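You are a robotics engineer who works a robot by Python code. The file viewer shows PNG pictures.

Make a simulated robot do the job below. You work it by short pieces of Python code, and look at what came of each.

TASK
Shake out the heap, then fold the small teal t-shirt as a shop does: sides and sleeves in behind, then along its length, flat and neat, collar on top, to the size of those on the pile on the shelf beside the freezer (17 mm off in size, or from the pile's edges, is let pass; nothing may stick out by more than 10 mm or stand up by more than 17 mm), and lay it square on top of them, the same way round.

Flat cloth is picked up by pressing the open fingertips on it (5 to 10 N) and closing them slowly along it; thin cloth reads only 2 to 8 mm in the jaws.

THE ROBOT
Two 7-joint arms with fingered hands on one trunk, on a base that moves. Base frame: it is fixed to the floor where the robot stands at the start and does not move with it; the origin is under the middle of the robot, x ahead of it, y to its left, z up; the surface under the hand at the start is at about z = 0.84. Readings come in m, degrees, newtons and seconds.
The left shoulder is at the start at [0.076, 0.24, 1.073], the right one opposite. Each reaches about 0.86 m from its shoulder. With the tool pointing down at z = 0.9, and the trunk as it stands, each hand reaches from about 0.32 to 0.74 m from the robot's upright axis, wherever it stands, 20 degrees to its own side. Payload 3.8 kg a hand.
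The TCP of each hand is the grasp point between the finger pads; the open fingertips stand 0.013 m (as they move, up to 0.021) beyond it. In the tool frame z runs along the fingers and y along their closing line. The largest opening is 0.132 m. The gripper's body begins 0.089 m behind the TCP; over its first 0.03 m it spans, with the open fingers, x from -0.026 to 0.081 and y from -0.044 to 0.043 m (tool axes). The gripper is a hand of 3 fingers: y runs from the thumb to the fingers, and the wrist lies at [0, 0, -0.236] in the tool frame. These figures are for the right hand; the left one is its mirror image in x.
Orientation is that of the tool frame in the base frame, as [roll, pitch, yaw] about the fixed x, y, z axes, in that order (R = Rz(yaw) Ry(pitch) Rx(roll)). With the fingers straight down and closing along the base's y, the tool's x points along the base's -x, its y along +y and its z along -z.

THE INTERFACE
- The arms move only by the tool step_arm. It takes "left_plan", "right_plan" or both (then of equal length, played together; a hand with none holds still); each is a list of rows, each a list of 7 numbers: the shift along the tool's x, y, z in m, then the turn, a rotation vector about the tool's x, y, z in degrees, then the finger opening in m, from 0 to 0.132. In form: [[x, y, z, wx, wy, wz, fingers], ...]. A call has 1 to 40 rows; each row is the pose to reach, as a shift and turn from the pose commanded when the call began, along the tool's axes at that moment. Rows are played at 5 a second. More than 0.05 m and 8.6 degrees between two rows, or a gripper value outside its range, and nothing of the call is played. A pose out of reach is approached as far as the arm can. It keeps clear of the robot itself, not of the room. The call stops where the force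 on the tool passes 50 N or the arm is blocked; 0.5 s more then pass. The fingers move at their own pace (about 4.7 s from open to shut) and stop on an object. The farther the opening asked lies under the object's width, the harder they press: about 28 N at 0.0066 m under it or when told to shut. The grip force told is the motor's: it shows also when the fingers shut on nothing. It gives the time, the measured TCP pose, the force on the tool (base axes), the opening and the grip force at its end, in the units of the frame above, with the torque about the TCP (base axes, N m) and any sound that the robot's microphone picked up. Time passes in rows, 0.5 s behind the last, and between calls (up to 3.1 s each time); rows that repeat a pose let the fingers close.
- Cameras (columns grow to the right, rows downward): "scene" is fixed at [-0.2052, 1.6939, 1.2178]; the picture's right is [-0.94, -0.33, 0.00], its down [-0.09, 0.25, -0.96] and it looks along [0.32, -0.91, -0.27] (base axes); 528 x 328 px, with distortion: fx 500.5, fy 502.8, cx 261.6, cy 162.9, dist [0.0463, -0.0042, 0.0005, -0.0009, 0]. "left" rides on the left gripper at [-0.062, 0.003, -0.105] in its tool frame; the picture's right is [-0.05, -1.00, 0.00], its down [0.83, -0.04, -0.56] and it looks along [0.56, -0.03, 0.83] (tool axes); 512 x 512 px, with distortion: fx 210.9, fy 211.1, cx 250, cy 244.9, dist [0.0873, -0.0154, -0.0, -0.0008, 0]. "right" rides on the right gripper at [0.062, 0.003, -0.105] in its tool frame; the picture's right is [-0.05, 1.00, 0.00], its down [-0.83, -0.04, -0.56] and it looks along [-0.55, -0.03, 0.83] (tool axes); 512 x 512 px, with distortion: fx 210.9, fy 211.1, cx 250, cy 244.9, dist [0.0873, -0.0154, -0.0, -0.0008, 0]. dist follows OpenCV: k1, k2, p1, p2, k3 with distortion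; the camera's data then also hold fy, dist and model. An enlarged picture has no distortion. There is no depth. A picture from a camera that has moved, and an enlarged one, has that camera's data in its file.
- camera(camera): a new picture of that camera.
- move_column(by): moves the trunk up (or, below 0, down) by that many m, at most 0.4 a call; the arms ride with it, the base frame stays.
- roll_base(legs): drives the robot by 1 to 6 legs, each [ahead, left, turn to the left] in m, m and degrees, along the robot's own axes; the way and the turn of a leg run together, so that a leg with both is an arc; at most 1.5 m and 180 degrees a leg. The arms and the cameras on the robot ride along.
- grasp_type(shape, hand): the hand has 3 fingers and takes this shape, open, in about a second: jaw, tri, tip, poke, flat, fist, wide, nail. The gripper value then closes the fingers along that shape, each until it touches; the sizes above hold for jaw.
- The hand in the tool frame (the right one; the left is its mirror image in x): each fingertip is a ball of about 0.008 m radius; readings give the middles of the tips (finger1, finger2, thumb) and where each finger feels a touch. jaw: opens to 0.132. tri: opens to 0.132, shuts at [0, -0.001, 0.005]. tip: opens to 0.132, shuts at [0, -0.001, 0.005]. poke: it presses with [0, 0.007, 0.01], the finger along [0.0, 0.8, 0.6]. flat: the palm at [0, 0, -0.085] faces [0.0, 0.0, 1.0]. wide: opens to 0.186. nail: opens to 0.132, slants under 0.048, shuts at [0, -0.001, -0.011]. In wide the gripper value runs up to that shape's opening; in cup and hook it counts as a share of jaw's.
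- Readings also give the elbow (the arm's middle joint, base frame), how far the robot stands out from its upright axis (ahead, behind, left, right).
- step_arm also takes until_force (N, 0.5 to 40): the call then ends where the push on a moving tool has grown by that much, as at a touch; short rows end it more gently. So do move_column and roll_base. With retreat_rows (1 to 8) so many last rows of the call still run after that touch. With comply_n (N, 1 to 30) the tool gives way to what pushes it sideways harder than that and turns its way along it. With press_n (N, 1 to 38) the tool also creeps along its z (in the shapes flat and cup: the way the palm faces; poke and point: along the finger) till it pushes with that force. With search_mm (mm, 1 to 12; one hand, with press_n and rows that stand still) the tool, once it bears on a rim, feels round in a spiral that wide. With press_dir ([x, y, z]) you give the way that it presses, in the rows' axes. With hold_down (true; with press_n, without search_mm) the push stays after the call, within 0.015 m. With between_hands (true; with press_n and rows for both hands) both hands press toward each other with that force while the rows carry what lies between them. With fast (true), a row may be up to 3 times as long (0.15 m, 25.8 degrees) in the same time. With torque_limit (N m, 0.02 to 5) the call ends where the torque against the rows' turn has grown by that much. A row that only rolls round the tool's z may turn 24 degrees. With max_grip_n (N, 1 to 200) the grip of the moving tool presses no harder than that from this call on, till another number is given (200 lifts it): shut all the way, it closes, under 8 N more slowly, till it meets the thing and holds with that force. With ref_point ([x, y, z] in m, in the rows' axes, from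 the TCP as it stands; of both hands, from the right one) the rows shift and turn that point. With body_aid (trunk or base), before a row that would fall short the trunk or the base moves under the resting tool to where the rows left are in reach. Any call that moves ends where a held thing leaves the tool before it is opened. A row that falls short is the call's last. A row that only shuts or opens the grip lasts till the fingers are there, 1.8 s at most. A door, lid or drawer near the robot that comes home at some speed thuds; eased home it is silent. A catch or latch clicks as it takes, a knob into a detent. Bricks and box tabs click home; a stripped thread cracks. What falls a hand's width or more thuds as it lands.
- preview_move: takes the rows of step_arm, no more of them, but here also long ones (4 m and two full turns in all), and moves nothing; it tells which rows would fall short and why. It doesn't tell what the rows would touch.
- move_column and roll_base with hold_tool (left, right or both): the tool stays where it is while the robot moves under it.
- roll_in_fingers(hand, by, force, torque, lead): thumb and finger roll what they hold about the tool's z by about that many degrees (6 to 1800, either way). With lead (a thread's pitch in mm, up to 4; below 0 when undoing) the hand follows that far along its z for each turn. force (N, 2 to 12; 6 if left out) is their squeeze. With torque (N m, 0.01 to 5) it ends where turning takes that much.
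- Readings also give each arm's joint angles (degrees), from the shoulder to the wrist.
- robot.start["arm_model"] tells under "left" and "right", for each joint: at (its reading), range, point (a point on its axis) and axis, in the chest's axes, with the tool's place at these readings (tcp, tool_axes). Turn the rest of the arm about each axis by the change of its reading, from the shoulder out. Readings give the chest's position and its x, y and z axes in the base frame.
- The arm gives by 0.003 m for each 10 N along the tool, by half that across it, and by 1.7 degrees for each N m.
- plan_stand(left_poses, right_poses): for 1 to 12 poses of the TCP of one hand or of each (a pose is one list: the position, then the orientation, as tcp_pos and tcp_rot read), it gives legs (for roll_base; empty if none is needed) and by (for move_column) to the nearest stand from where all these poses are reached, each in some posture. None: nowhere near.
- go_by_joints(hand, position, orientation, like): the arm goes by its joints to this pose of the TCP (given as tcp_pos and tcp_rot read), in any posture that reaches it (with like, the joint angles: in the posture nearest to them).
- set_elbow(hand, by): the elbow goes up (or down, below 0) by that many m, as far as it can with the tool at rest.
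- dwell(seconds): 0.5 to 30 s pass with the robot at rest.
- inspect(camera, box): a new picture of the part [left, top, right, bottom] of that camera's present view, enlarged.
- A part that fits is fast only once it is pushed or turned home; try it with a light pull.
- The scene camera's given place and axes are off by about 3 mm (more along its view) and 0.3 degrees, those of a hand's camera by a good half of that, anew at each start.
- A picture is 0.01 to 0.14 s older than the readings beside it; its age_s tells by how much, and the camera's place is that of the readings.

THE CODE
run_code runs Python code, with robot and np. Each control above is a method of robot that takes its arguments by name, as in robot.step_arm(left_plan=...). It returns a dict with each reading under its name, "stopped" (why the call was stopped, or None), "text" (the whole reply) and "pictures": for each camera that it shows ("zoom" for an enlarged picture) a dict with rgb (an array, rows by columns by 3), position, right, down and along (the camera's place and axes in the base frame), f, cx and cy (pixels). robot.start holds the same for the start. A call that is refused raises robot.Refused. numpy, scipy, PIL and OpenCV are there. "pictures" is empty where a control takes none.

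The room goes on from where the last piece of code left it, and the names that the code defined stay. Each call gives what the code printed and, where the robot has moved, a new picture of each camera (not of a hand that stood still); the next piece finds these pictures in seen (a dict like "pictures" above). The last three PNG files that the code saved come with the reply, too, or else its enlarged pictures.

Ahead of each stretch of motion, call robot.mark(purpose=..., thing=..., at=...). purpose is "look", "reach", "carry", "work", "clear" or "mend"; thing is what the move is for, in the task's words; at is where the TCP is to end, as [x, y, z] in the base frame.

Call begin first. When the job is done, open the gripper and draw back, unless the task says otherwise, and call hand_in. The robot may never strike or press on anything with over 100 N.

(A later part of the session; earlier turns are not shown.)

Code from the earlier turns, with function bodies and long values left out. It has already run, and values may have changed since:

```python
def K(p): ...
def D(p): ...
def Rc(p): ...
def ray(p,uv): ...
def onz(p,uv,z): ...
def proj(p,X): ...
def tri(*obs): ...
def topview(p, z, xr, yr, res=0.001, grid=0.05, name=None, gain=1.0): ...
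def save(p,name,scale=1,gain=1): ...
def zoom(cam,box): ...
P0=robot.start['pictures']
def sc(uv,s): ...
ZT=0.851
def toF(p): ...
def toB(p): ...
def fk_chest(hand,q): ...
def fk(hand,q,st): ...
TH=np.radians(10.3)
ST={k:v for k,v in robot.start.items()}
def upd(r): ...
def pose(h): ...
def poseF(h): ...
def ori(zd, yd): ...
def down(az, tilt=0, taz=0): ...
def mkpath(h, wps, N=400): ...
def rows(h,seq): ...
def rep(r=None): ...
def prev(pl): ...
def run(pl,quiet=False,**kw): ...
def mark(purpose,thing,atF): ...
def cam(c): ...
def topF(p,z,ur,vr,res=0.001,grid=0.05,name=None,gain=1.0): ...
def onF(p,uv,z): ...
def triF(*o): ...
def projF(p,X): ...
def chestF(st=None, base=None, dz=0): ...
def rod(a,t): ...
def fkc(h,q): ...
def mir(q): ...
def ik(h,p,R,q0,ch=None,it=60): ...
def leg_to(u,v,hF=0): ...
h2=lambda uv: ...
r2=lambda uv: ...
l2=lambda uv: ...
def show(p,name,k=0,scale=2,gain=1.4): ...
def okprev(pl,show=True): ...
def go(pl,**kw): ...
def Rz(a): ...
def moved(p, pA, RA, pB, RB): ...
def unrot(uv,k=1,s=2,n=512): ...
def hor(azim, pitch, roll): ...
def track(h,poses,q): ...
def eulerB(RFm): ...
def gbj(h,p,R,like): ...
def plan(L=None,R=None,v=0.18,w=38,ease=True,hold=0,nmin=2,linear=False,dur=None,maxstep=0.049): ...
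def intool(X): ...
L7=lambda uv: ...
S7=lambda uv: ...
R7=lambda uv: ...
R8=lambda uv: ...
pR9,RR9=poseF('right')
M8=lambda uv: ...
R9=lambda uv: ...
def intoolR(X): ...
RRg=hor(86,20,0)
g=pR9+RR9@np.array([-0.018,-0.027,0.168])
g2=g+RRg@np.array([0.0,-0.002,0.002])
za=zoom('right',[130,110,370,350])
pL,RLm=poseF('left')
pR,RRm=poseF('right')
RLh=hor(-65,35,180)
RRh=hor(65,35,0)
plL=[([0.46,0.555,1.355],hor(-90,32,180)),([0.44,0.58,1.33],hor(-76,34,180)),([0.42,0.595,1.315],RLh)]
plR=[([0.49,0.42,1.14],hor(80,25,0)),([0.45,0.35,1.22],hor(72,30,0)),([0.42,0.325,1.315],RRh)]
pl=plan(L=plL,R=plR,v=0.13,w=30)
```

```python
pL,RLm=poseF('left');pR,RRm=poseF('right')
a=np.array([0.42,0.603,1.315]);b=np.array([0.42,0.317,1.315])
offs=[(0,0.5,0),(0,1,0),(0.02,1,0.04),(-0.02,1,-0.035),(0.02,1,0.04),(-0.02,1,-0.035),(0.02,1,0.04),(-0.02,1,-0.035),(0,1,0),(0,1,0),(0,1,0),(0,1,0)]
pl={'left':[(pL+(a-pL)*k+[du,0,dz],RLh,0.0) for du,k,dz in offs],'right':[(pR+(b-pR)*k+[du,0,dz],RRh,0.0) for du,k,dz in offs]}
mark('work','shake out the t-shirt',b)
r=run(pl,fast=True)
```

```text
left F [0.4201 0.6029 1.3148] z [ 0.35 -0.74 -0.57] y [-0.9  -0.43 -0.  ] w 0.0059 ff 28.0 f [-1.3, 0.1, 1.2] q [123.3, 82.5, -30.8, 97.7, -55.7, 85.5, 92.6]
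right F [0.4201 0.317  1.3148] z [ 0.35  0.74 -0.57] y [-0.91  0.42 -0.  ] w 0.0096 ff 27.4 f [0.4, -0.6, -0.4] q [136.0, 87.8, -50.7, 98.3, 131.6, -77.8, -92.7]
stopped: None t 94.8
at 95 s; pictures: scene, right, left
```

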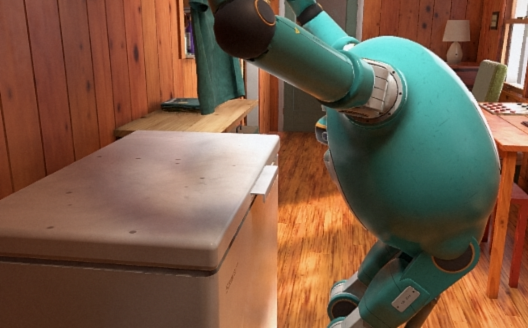

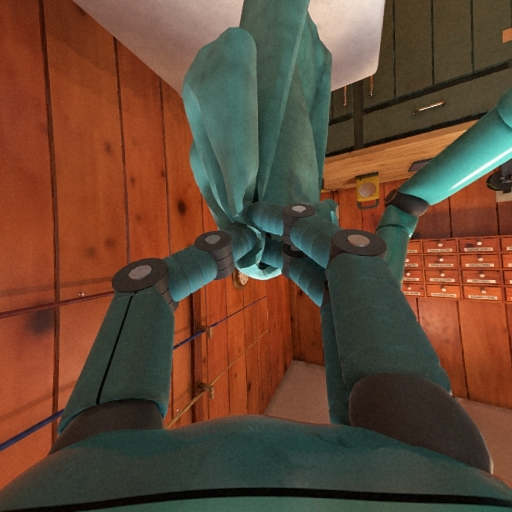

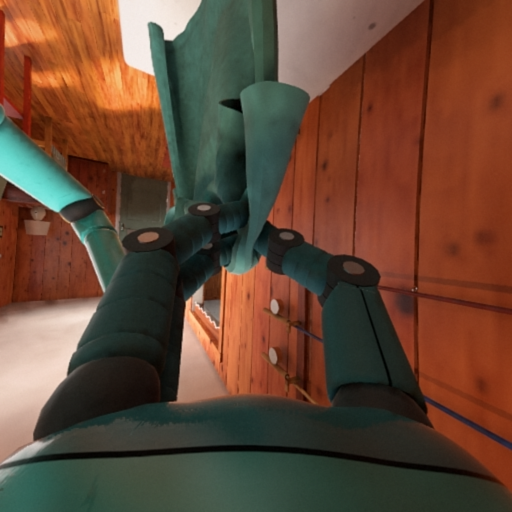

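```python
za=zoom('left',[90,0,370,280]);show(za,'a.png',2,2,1.6)
zb=zoom('right',[110,0,390,280]);show(zb,'b.png',2,2,1.5)
zc=zoom('scene',[140,0,330,140]);show(zc,'c.png',0,2,1.6)
```

```text
at 96 s; pictures: a.png, b.png, c.png
```

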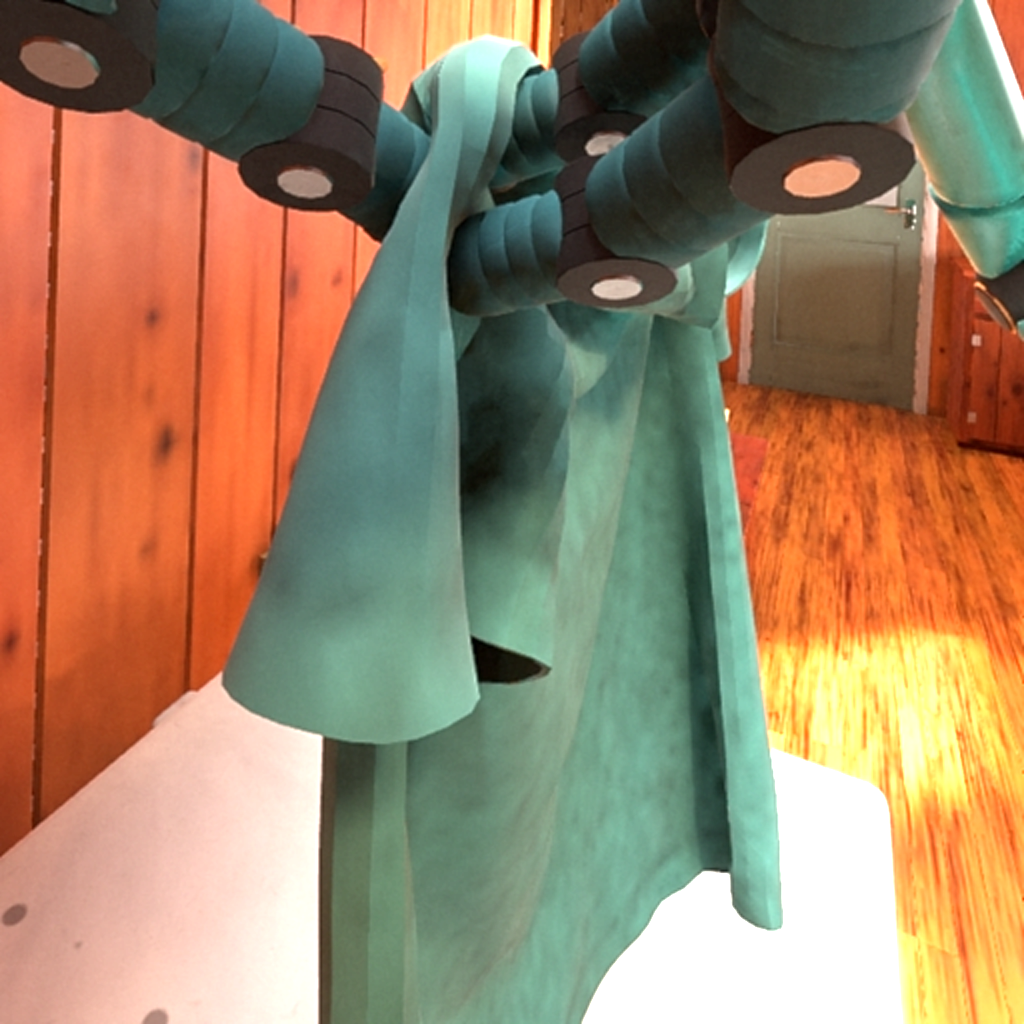

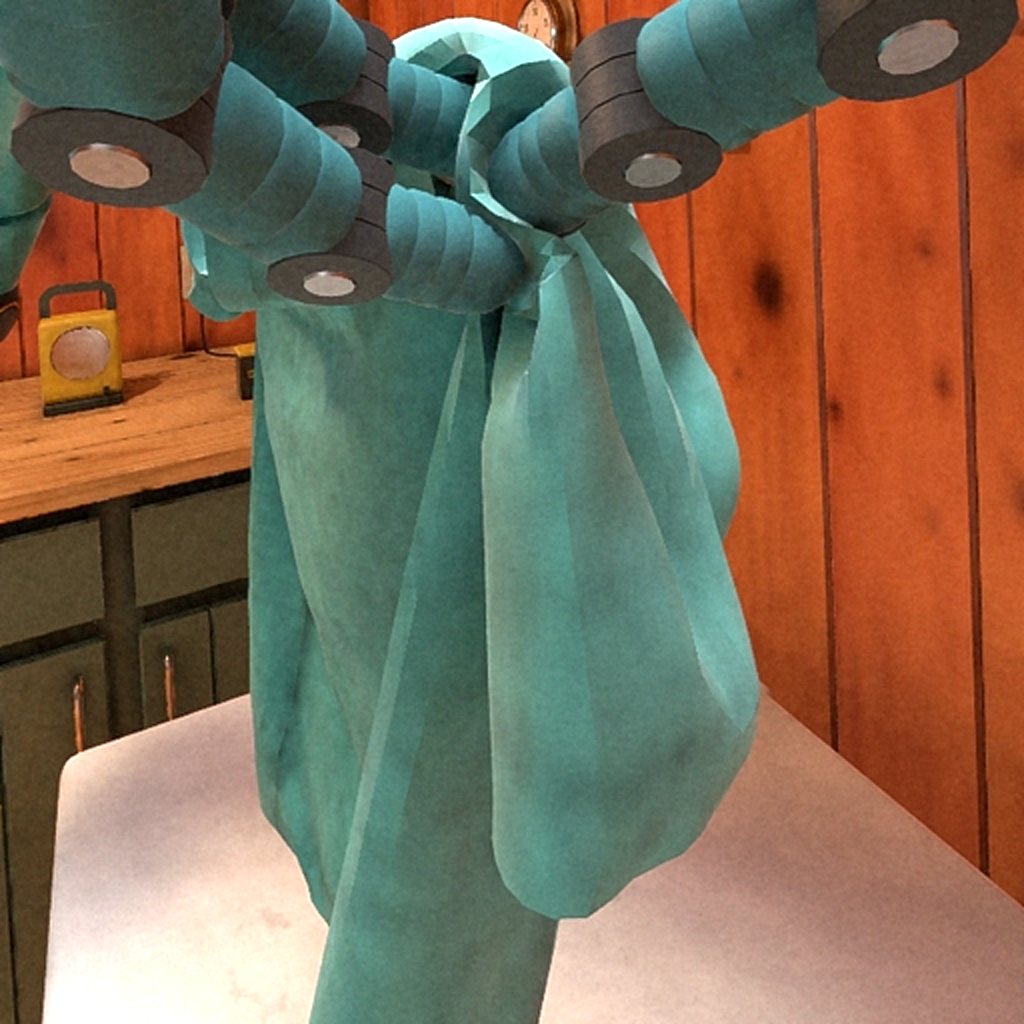

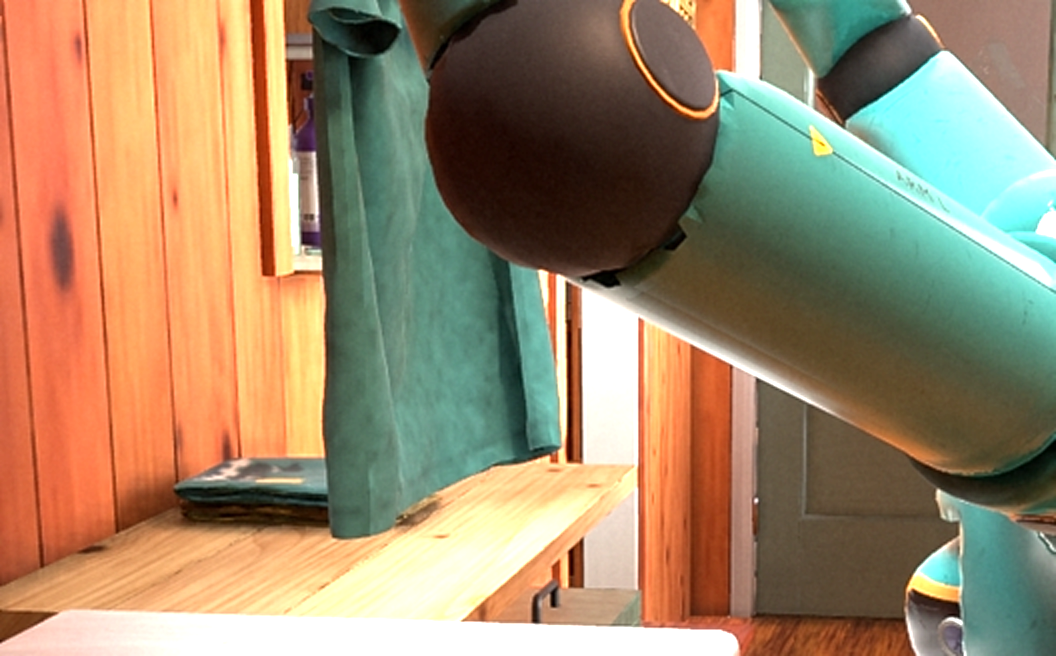

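```python
print(triF((zc,sc((360,537),2)),(zb,unrot((330,920),2))))
print(triF((zc,sc((556,448),2)),(za,unrot((778,928),2))))
def layplan(vc,hw=0.148):
    W=[(0.28,1.26,40,78),(0.25,1.07,45,82),(0.36,1.0,58,75),(0.54,0.96,70,65),(0.64,0.925,76,50)]
    L=[([u,vc+hw,z],ori(hor(-a,p,0)[:,2],[-1,0,0])) for u,z,p,a in W];R=[([u,vc-hw,z],ori(hor(a,p,0)[:,2],[-1,0,0])) for u,z,p,a in W]
    return L,R
L,R=layplan(0.46)
pl=plan(L=L,R=R,v=0.14,w=30);okprev(pl)
ch=chestF()
track('left',L,ST['left_joint angles']);track('right',R,ST['right_joint angles'])
```

```text
(array([0.4372, 0.5384, 1.0027]), [0.0061, 0.0061])
(array([0.3745, 0.3862, 1.0305]), [0.0035, 0.0035])
30 rows: ['left hand would fall short: row 26, 27, 28, 29, 30 (row 26: joint 2 at its end (1 is at the shoulder); short by 0.018 m and 1.0 degrees; another posture of the arm reaches the last pose; with body_aid the robot looks for a place from which the rows are in reach)', 'right hand would fall short: row 26, 27, 28, 29, 30 (row 26: joint 2 at its end (1 is at the shoulder); short by 0.027 m and 2.0 degrees; another posture of the arm reaches the last pose; with body_aid the robot looks for a place from which the rows are in reach)']
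left [0.28 0.61 1.26] [115. 100. -23. 117. -31.  81.  79.] 0.0 0.0 [0.17 0.98 1.2 ]
left [0.25 0.61 1.07] [ 71. 146. -26. 143.   3.  53.  15.] 0.011 1.3 [-0.02  0.92  1.3 ]
left [0.36 0.61 1.  ] [ 21. 131.  17. 132. -35.  43.  42.] 0.0 0.0 [0.13 0.94 1.28]
left [0.54 0.61 0.96] [-51. 146.  87.  89. -64.  67.  46.] 0.0 0.0 [0.28 0.88 1.19]
left [0.64 0.61 0.92] [-59. 146.  90.  85. -74.  63.  43.] 0.062 8.5 [0.29 0.88 1.17]
right [0.28 0.31 1.26] [108.  89.  -9. 117. 141. -86. -92.] 0.0 0.0 [ 0.21 -0.05  1.18]
right [0.25 0.31 1.07] [  14.   98.   54.  143.  140.  -64. -111.] 0.0 0.0 [ 0.1  -0.1   1.13]
right [0.36 0.31 1.  ] [ -17.  121.   61.  130.  128.  -53. -122.] 0.0 0.0 [ 0.15 -0.05  1.22]
right [0.54 0.31 0.96] [ -54.  146.   90.   90.  114.  -68. -132.] 0.005 0.7 [0.28 0.03 1.19]
right [0.64 0.31 0.92] [ -59.  146.   90.   86.  106.  -62. -137.] 0.068 9.1 [0.28 0.03 1.17]
at 96 s; pictures: scene
```

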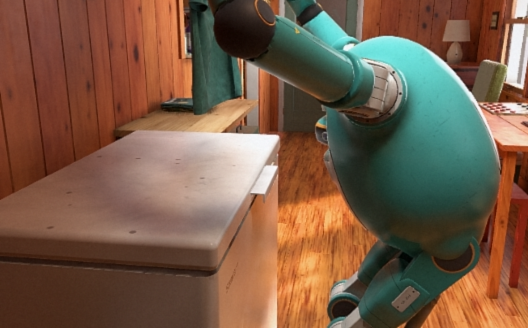

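```python
def laywp(W,vc,du=0,hw=0.148):
    L=[([u+du,vc+hw,z],ori(hor(-a,p,0)[:,2],[-1,0,0])) for u,z,p,a in W];R=[([u+du,vc-hw,z],ori(hor(a,p,0)[:,2],[-1,0,0])) for u,z,p,a in W]
    return L,R
W1=[(0.255,1.24,42,60),(0.25,1.06,52,55),(0.32,0.99,60,55),(0.42,0.965,68,55)]
W2=[(0.62,0.94,74,50),(0.675,0.90,78,45),(0.685,0.872,78,45)]
L1,R1=laywp(W1,0.46,0.135);L2,R2=laywp(W2,0.46,0)
pl=plan(L=L1+L2,R=R1+R2,v=0.14,w=30);okprev(pl)
track('left',L1+L2,ST['left_joint angles']);track('right',R1+R2,ST['right_joint angles'])
```

```text
25 rows: ['every row is in reach']
left [0.39 0.61 1.24] [119.  93. -34. 114. -53.  80.  77.] 0.0 0.0 [0.21 0.96 1.2 ]
left [0.38 0.61 1.06] [ 90.  98. -27. 137. -67.  67.  77.] 0.0 0.0 [0.18 0.99 1.16]
left [0.46 0.61 0.99] [ 94.  85. -44. 126. -80.  72.  71.] 0.0 0.0 [0.25 0.96 1.13]
left [0.55 0.61 0.96] [108.  72. -63. 100. -81.  77.  57.] 0.0 0.0 [0.31 0.9  1.13]
left [0.62 0.61 0.94] [116.  61. -76.  80. -80.  77.  47.] 0.0 0.0 [0.35 0.85 1.15]
left [0.68 0.61 0.9 ] [117.  49. -83.  58. -78.  77.  35.] 0.0 0.0 [0.38 0.79 1.13]
left [0.68 0.61 0.87] [115.  46. -84.  54. -78.  75.  33.] 0.0 0.0 [0.38 0.78 1.12]
right [0.39 0.31 1.24] [ 120.   91.  -35.  114.  126.  -80. -102.] 0.0 0.0 [ 0.21 -0.05  1.2 ]
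right [0.38 0.31 1.06] [  90.   94.  -26.  136.  111.  -69. -100.] 0.0 0.0 [ 0.19 -0.07  1.15]
right [0.46 0.31 0.99] [  94.   82.  -43.  125.   99.  -74. -108.] 0.0 0.0 [ 0.25 -0.04  1.12]
right [0.55 0.31 0.96] [ 106.   69.  -61.  100.   98.  -78. -122.] 0.0 0.0 [0.32 0.01 1.13]
right [0.62 0.31 0.94] [ 113.   59.  -71.   79.   97.  -80. -133.] 0.0 0.0 [0.35 0.07 1.13]
right [0.68 0.31 0.9 ] [ 114.   47.  -75.   57.   96.  -81. -145.] 0.0 0.0 [0.38 0.13 1.12]
right [0.68 0.31 0.87] [ 111.   44.  -75.   52.   95.  -79. -147.] 0.0 0.0 [0.38 0.14 1.1 ]
at 96 s; pictures: scene
```

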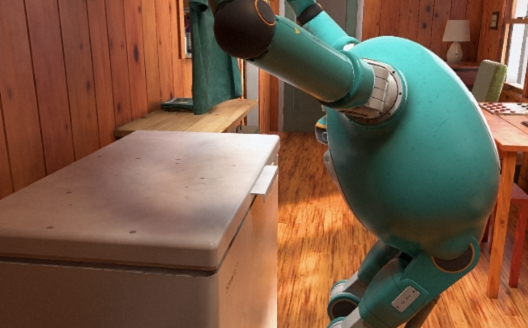

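```python
print('chair feet',onF(P0['scene'],[[441,280],[425,250],[496,297]],0.0))
lg=leg_to(-0.145,0.275);print(lg)
mark('carry','t-shirt, to lay it face down on the freezer',[0.29,0.13,1.315])
r=upd(robot.roll_base(legs=[lg]));rep(r)
def baseF():
    b=ST['robot x, y, heading'];p=toF(b[:2]+[0]);return np.array([p[0],p[1],b[2]-np.degrees(TH)])
print(baseF())
```

```text
chair feet [[-0.4121 -0.6503  0.    ]
 [-0.3858 -0.9878  0.    ]
 [-0.6316 -0.5298  0.    ]]
[-0.12795310055232062, -0.1859835710674331, 0.5]
left F [0.2884 0.4236 1.3146] z [ 0.35 -0.74 -0.57] y [-0.9  -0.43 -0.  ] w 0.0059 ff 28.1 f [-1.7, -0.1, 1.2] q [123.3, 82.5, -30.8, 97.7, -55.7, 85.5, 92.6]
right F [0.2891 0.1379 1.3143] z [ 0.35  0.74 -0.57] y [-0.91  0.42 -0.  ] w 0.0096 ff 28.0 f [-0.9, -0.5, -0.4] q [136.0, 87.8, -50.7, 98.3, 131.6, -77.8, -92.7]
stopped: None t 98.8
[-0.145   0.2757 -0.1   ]
at 99 s; pictures: scene, right, left
```

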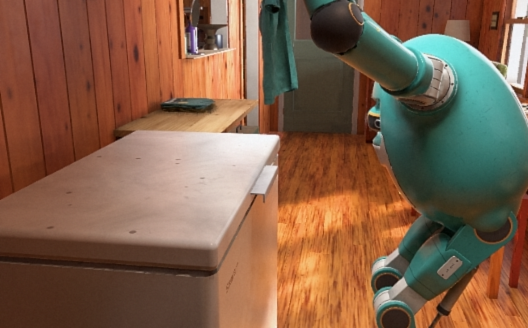

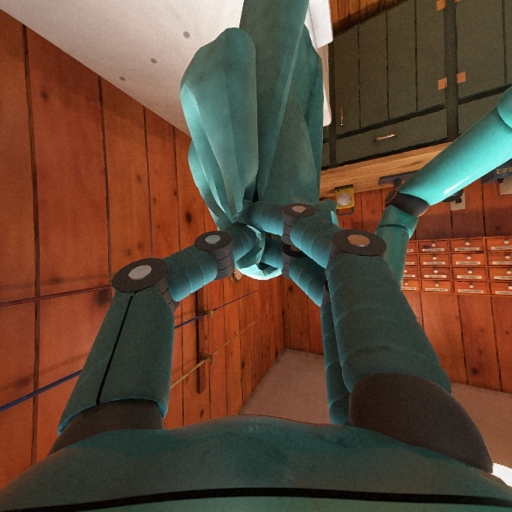

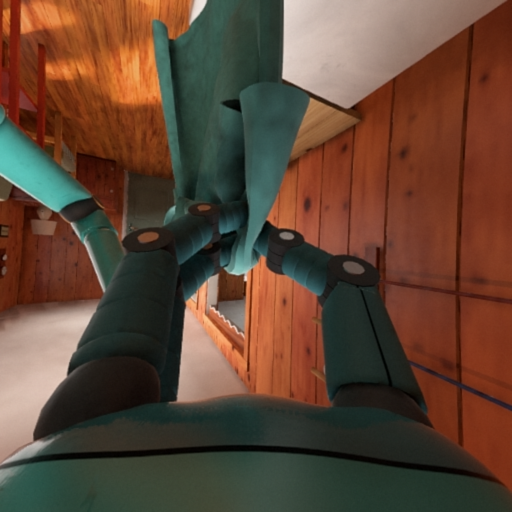

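```python
W1=[(0.245,1.24,42,60),(0.24,1.06,52,55),(0.32,0.99,60,55),(0.42,0.965,68,55)]
L1,R1=laywp(W1,0.275,0,hw=0.148)
pl=plan(L=L1,R=R1,v=0.13,w=30)
mark('work','lay the t-shirt flat, face down',R1[-1][0])
r=go(pl)
zc=zoom('scene',[170,50,330,210]);show(zc,'c.png',0,2,1.3)
```

```text
left F [0.4195 0.4217 0.9652] z [ 0.22 -0.31 -0.93] y [-0.98 -0.07 -0.21] w 0.0059 ff 27.6 f [-0.2, -0.4, 0.6] q [99.3, 67.5, -50.0, 101.0, -86.5, 83.9, 59.0]
right F [0.419  0.1257 0.9648] z [ 0.22  0.31 -0.93] y [-0.98  0.06 -0.21] w 0.0074 ff 28.3 f [0.0, 0.0, 0.0] q [112.2, 72.7, -69.5, 101.2, 101.2, -73.6, -123.0]
stopped: None t 104.0
at 104 s; pictures: scene, right, left, c.png
```

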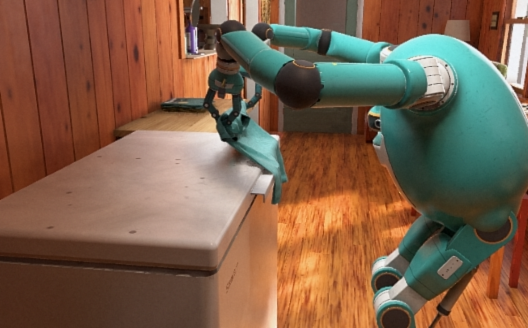

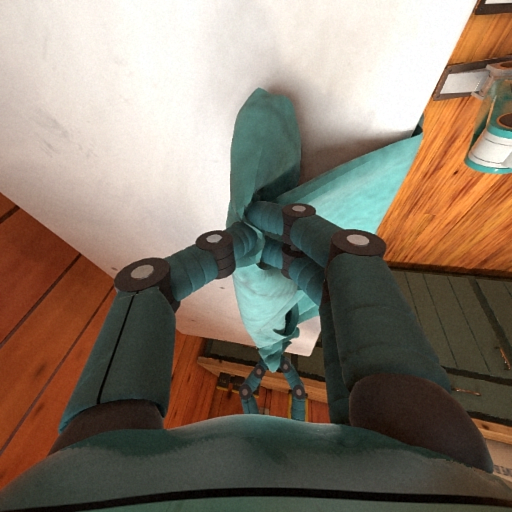

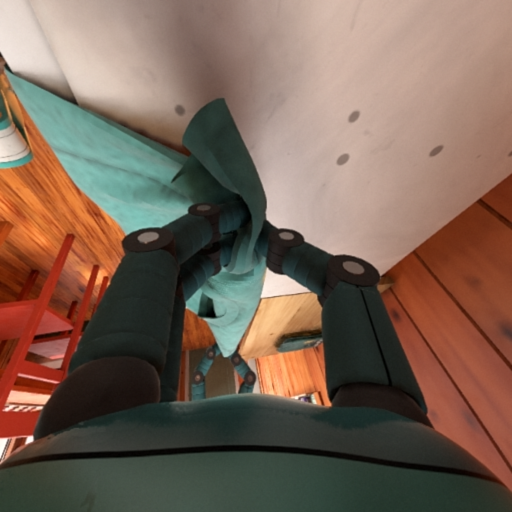

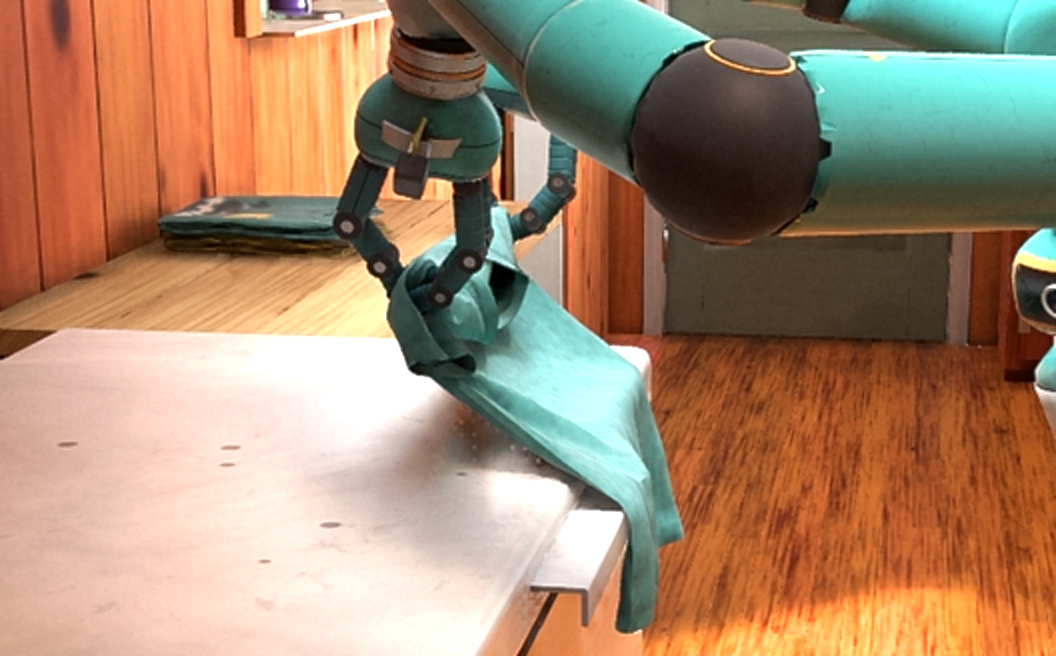

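```python
lg=leg_to(-0.012,0.275);print(lg)
mark('work','lay the t-shirt flat, face down',[0.675,0.127,0.90])
r=upd(robot.roll_base(legs=[lg]));rep(r);print(baseF())
W2=[(0.62,0.945,74,50),(0.665,0.915,80,45)]
L2,R2=laywp(W2,0.275,0,hw=0.15)
pl=plan(L=L2,R=R2,v=0.09,w=30)
r=go(pl)
zc=zoom('scene',[120,70,300,200]);show(zc,'c.png',0,2,1.3)
```

```text
[0.13331428654941643, -0.00020289300581524035, 0.10000000000000142]
left F [0.5545 0.4254 0.9647] z [ 0.22 -0.31 -0.93] y [-0.98 -0.08 -0.21] w 0.0059 ff 27.9 f [-0.1, -0.3, 0.7] q [99.2, 67.5, -50.0, 100.9, -86.5, 83.9, 58.9]
right F [0.5554 0.1291 0.9643] z [ 0.21  0.31 -0.93] y [-0.98  0.06 -0.21] w 0.0074 ff 27.9 f [-0.3, -0.8, -0.1] q [112.2, 72.7, -69.5, 101.3, 101.2, -73.6, -123.0]
stopped: None t 105.9
[-0.0112  0.2736  0.    ]
left F [0.6641 0.4237 0.916 ] z [ 0.13 -0.12 -0.98] y [-0.99 -0.01 -0.13] w 0.0059 ff 28.3 f [0.1, -0.3, 0.5] q [108.9, 45.9, -60.5, 60.1, -94.7, 90.6, 37.8]
right F [0.6645 0.1254 0.9157] z [ 0.12  0.13 -0.98] y [-0.99  0.01 -0.12] w 0.0074 ff 27.9 f [-0.1, -0.4, 0.0] q [115.6, 49.5, -76.6, 60.7, 97.8, -82.9, -142.7]
stopped: None t 108.9
at 109 s; pictures: scene, right, left, c.png
```

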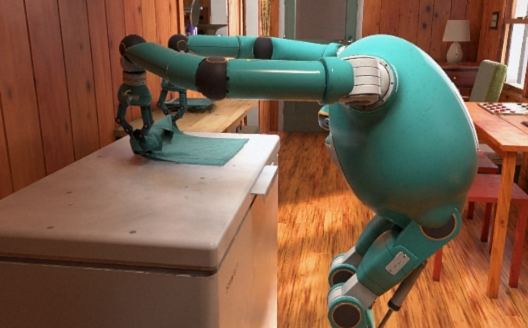

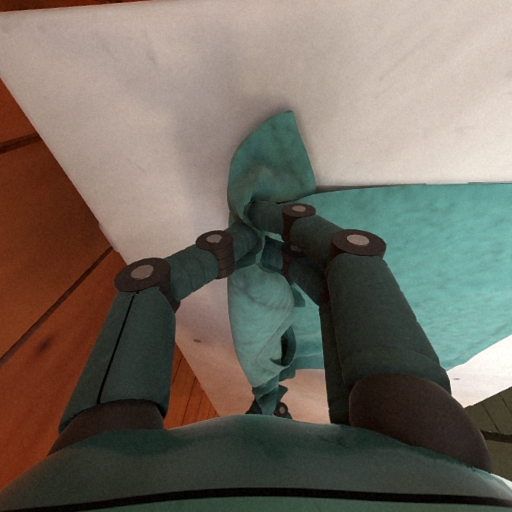

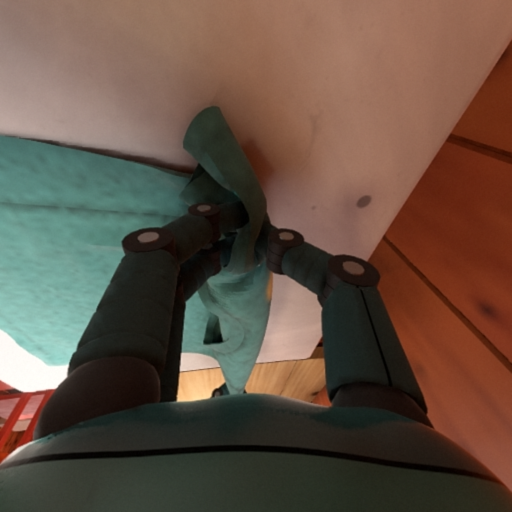

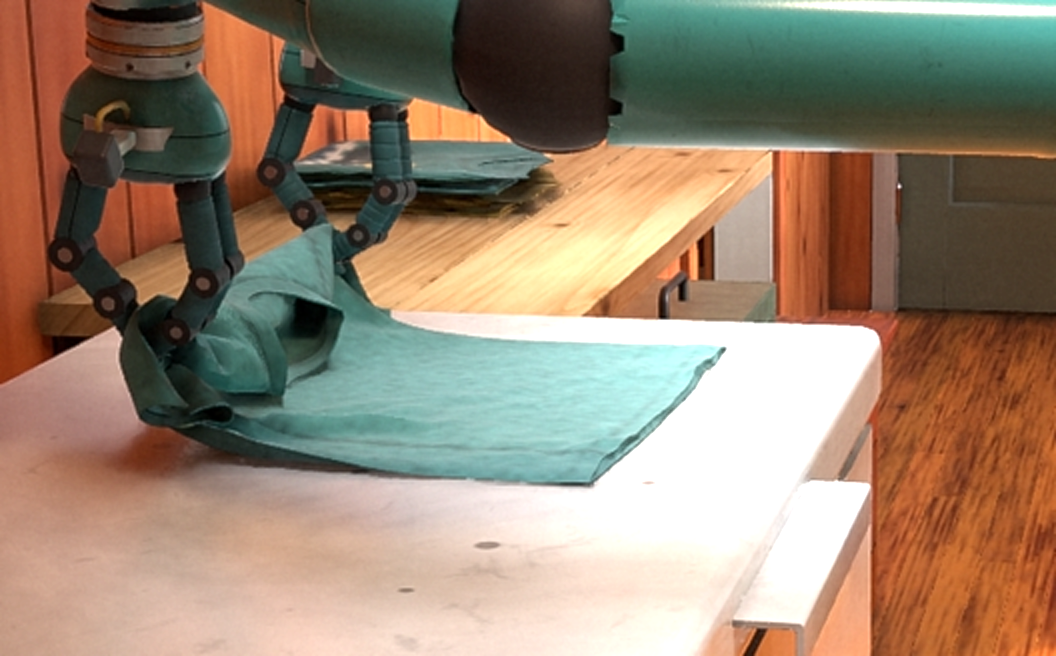

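```python
vc=0.275
L=[([0.68,vc+0.152,0.885],down(180,6,-60)),([0.688,vc+0.153,0.869],down(180,5,-70))]
R=[([0.68,vc-0.152,0.885],down(180,6,60)),([0.688,vc-0.153,0.869],down(180,5,70))]
pl=plan(L=L,R=R,v=0.05,w=20)
mark('work','lay the t-shirt flat, face down',R[-1][0])
r=go(pl)
L=[([0.688,vc+0.153,0.871],None,0.045),([0.68,vc+0.16,0.94],down(180,8,-70),0.055),([0.60,vc+0.2,1.06],down(180,8,-70),0.06)]
R=[([0.688,vc-0.153,0.871],None,0.045),([0.68,vc-0.16,0.94],down(180,8,70),0.055),([0.60,vc-0.2,1.06],down(180,8,70),0.06)]
pl=plan(L=L,R=R,v=[0.05,0.08,0.14],w=20)
mark('clear','t-shirt',R[-1][0])
r=go(pl)
```

```text
left F [0.687  0.4282 0.8694] z [ 0.03 -0.08 -1.  ] y [-1.   -0.   -0.03] w 0.0059 ff 28.7 f [-0.1, -0.8, 2.2] q [110.8, 33.9, -63.6, 34.2, -95.2, 90.9, 23.7]
right F [0.6878 0.122  0.8701] z [ 0.03  0.07 -1.  ] y [-1.    0.   -0.03] w 0.0074 ff 27.8 f [-1.0, 0.1, 3.5] q [114.3, 36.2, -77.7, 35.3, 97.2, -86.9, -155.8]
stopped: None t 111.3
left F [0.6019 0.4758 1.0601] z [ 0.04 -0.13 -0.99] y [-1.   -0.   -0.04] w 0.0588 ff 0.0 f [0.4, 0.1, 0.4] q [122.7, 57.5, -64.0, 64.1, -79.5, 105.6, 38.0]
right F [0.6007 0.0742 1.0592] z [ 0.05  0.13 -0.99] y [-1.    0.01 -0.04] w 0.0585 ff 0.1 f [0.0, -0.4, -0.2] q [126.2, 60.4, -72.1, 66.2, 105.8, -101.4, -142.1]
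stopped: None t 117.2
at 117 s; pictures: scene, right, left
```

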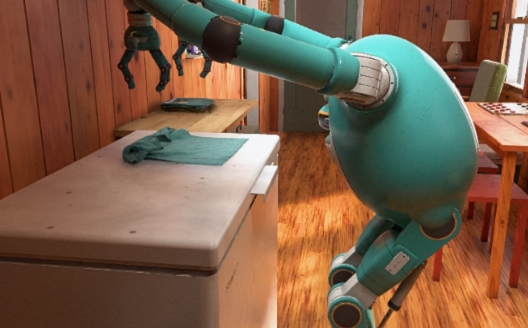

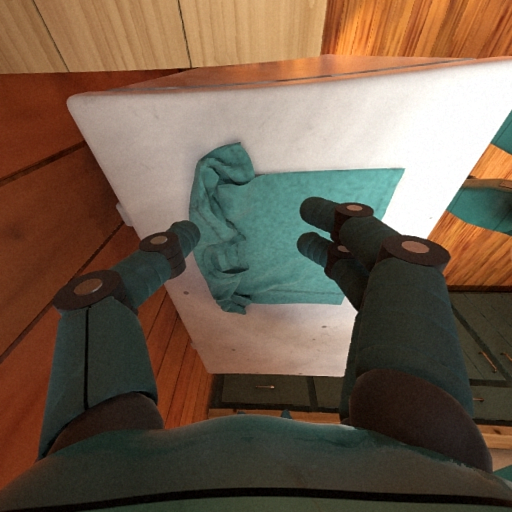

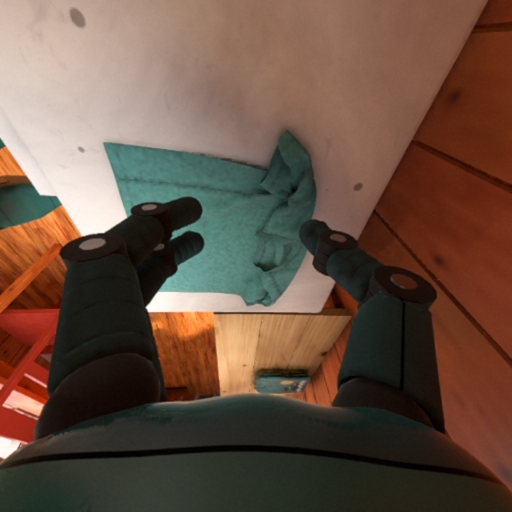

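```python
PL=seen['left'];PR=seen['right']
topF(PL,ZT+0.004,(0.28,0.86),(0.0,0.6),res=0.0006,name='a.png',gain=1.2)
topF(PR,ZT+0.004,(0.28,0.86),(0.0,0.6),res=0.0006,name='b.png',gain=1.1)
zc=zoom('scene',[120,90,290,190]);show(zc,'c.png',0,2,1.2)
```

```text
at 117 s; pictures: a.png, b.png, c.png
```

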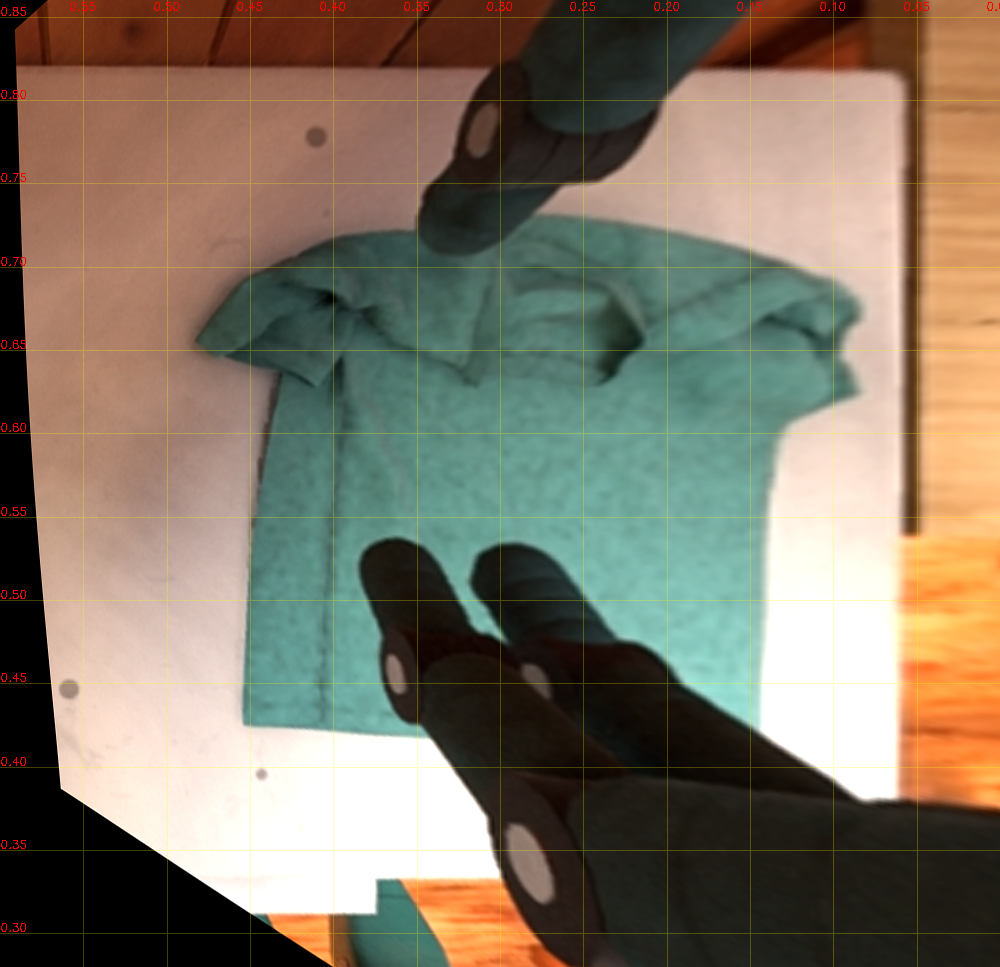

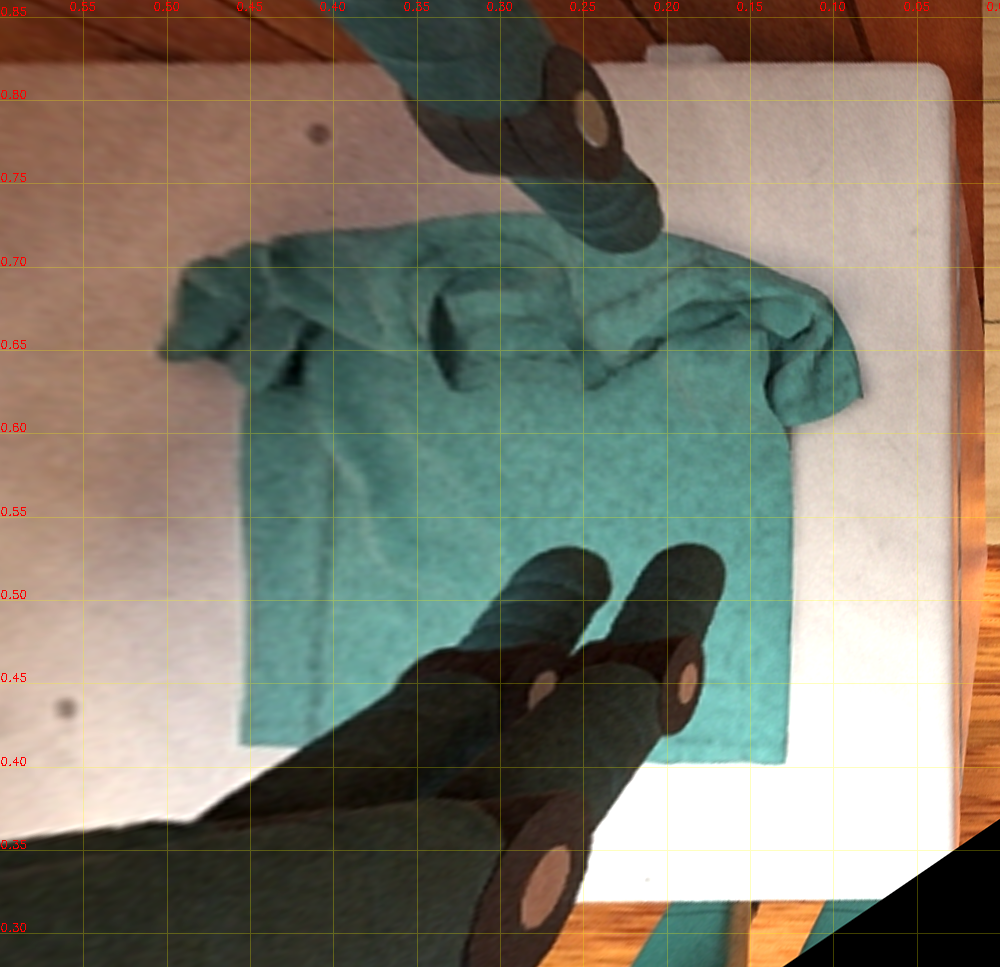

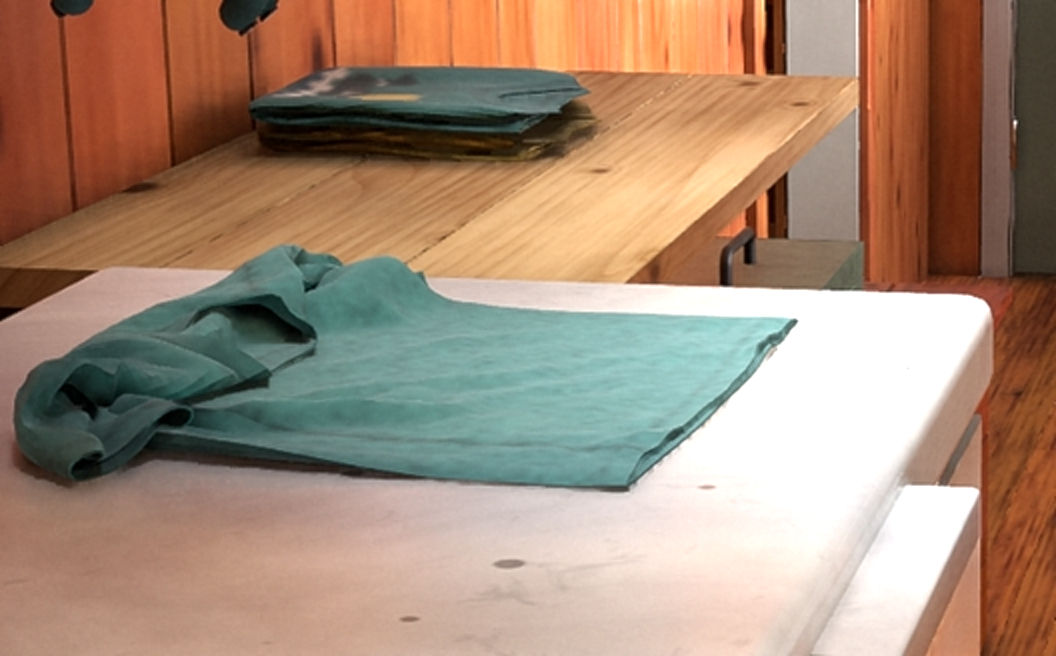

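```python
PL=cam('left');PR=cam('right')
print(toF(PL['position']),toF(seen['left']['position']),toF(PR['position']))
print('L',onF(PL,[[77,17],[82,149.5],[358,187]],ZT))
print('R',onF(PR,[[185.5,293],[324,326]],ZT))
za=zoom('left',[90,110,330,350]);show(za,'a.png',1,2,1.4)
zb=zoom('right',[170,130,370,330]);show(zb,'b.png',3,2,1.4)
zc=zoom('scene',[180,125,265,178]);show(zc,'c.png',0,2,1.1)
```

```text
[0.5959 0.5506 1.1562] [0.5959 0.5506 1.1562] [ 0.5922 -0.0009  1.1543]
L [[0.4449 0.5593 0.851 ]
 [0.3942 0.4415 0.851 ]
 [0.7813 0.4079 0.851 ]]
R [[0.7833 0.4166 0.851 ]
 [0.4324 0.5661 0.851 ]]
at 117 s; pictures: a.png, b.png, c.png
```

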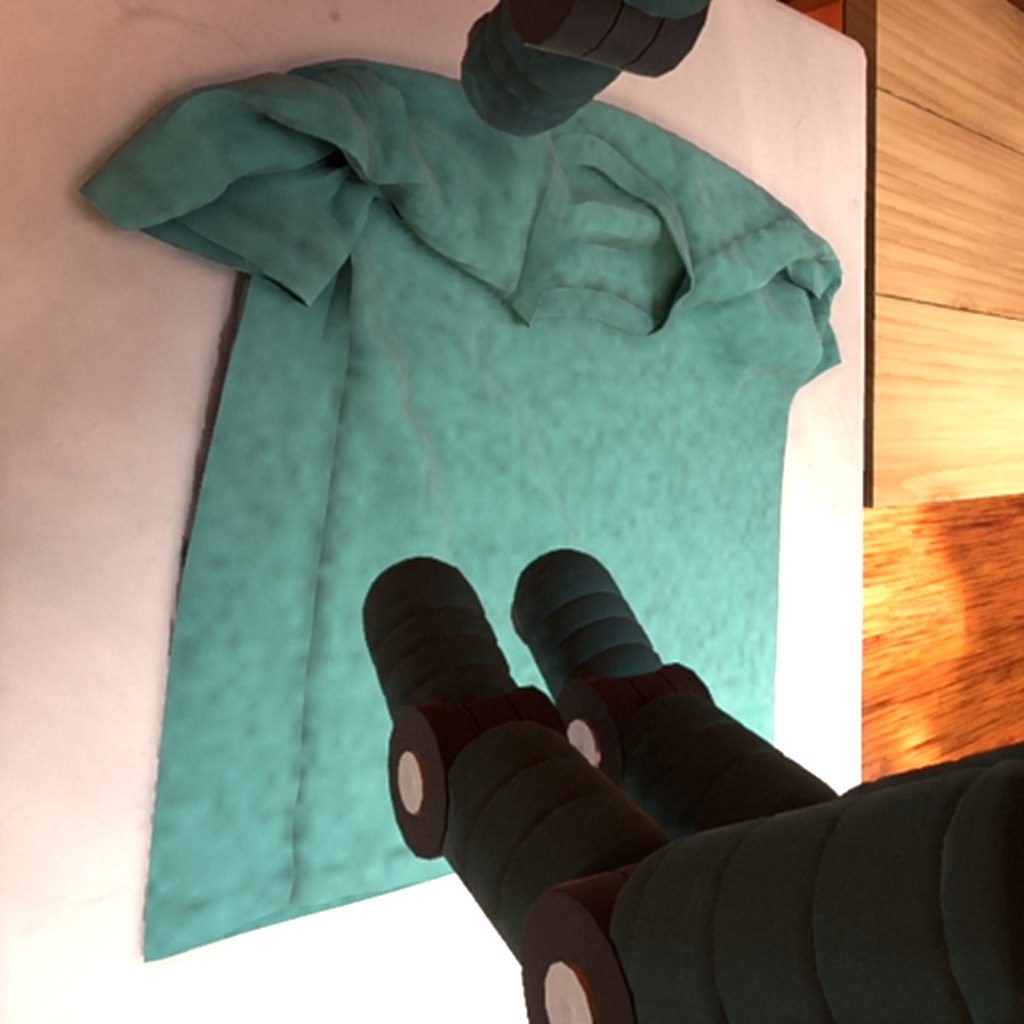

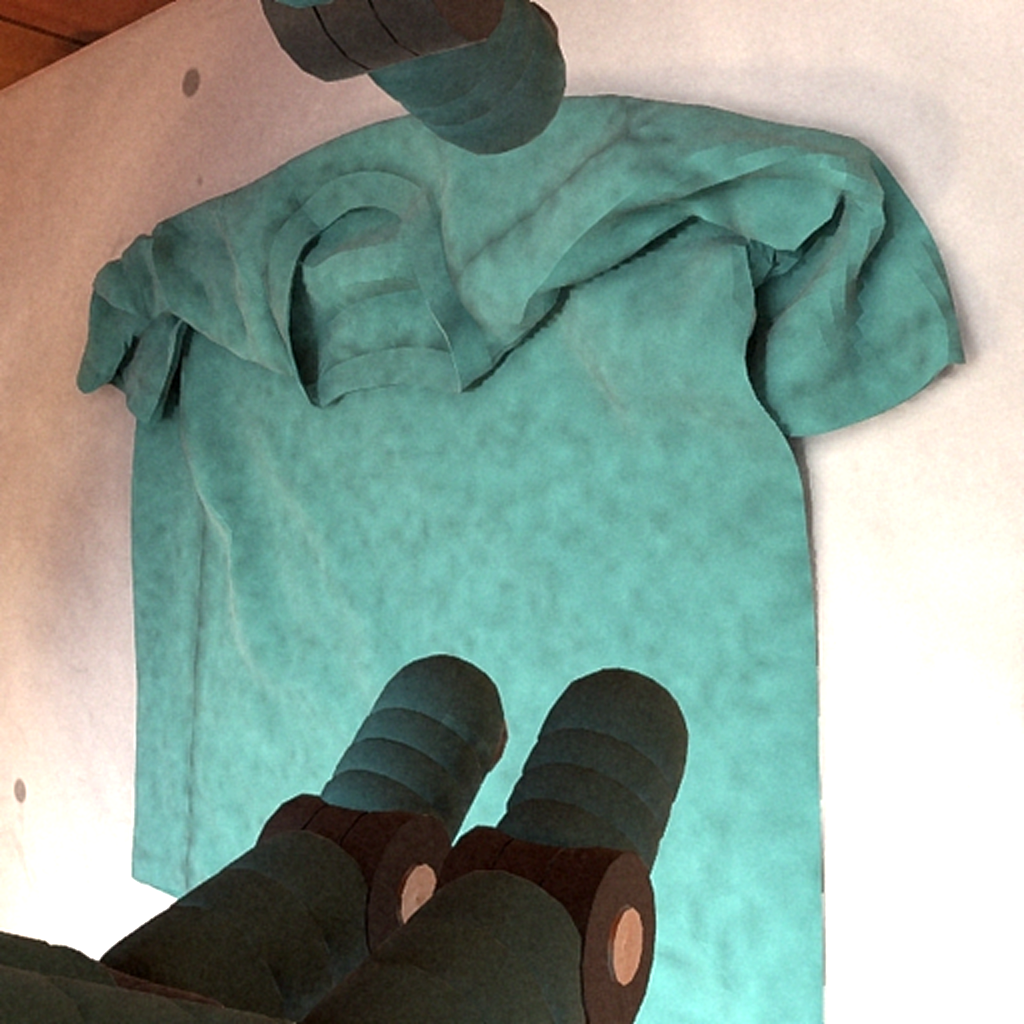

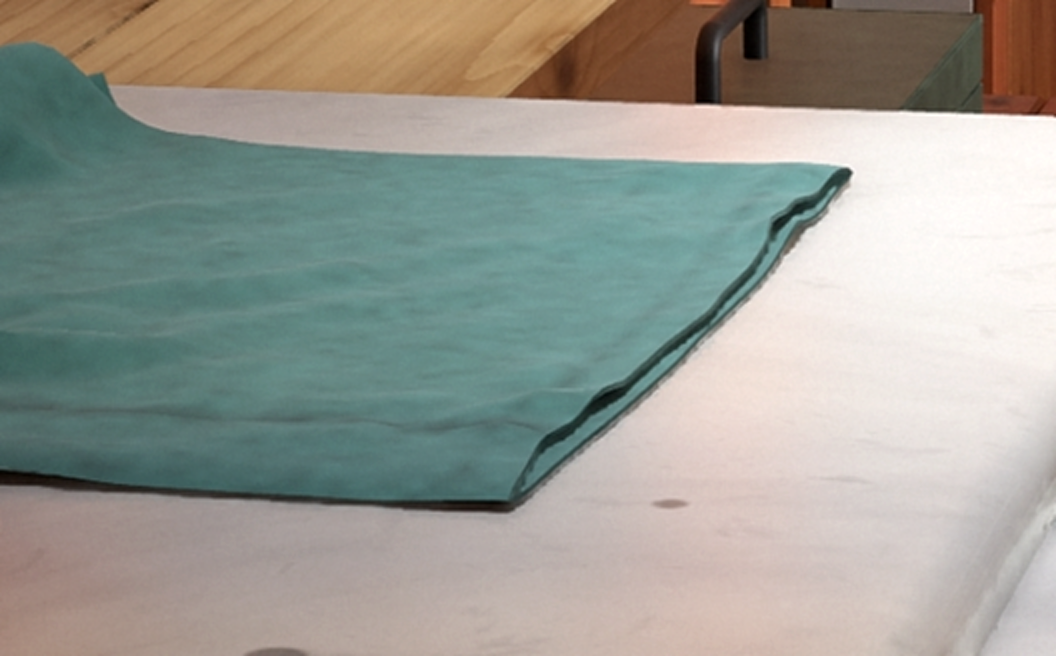

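```python
zLs=zoom('left',[245,120,330,205]);show(zLs,'a.png',1,2,1.6)
zRs=zoom('right',[180,130,270,220]);show(zRs,'b.png',3,2,1.5)
zSs=zoom('scene',[115,118,200,171]);show(zSs,'c.png',0,2,1.5)
```

```text
at 117 s; pictures: a.png, b.png, c.png
```

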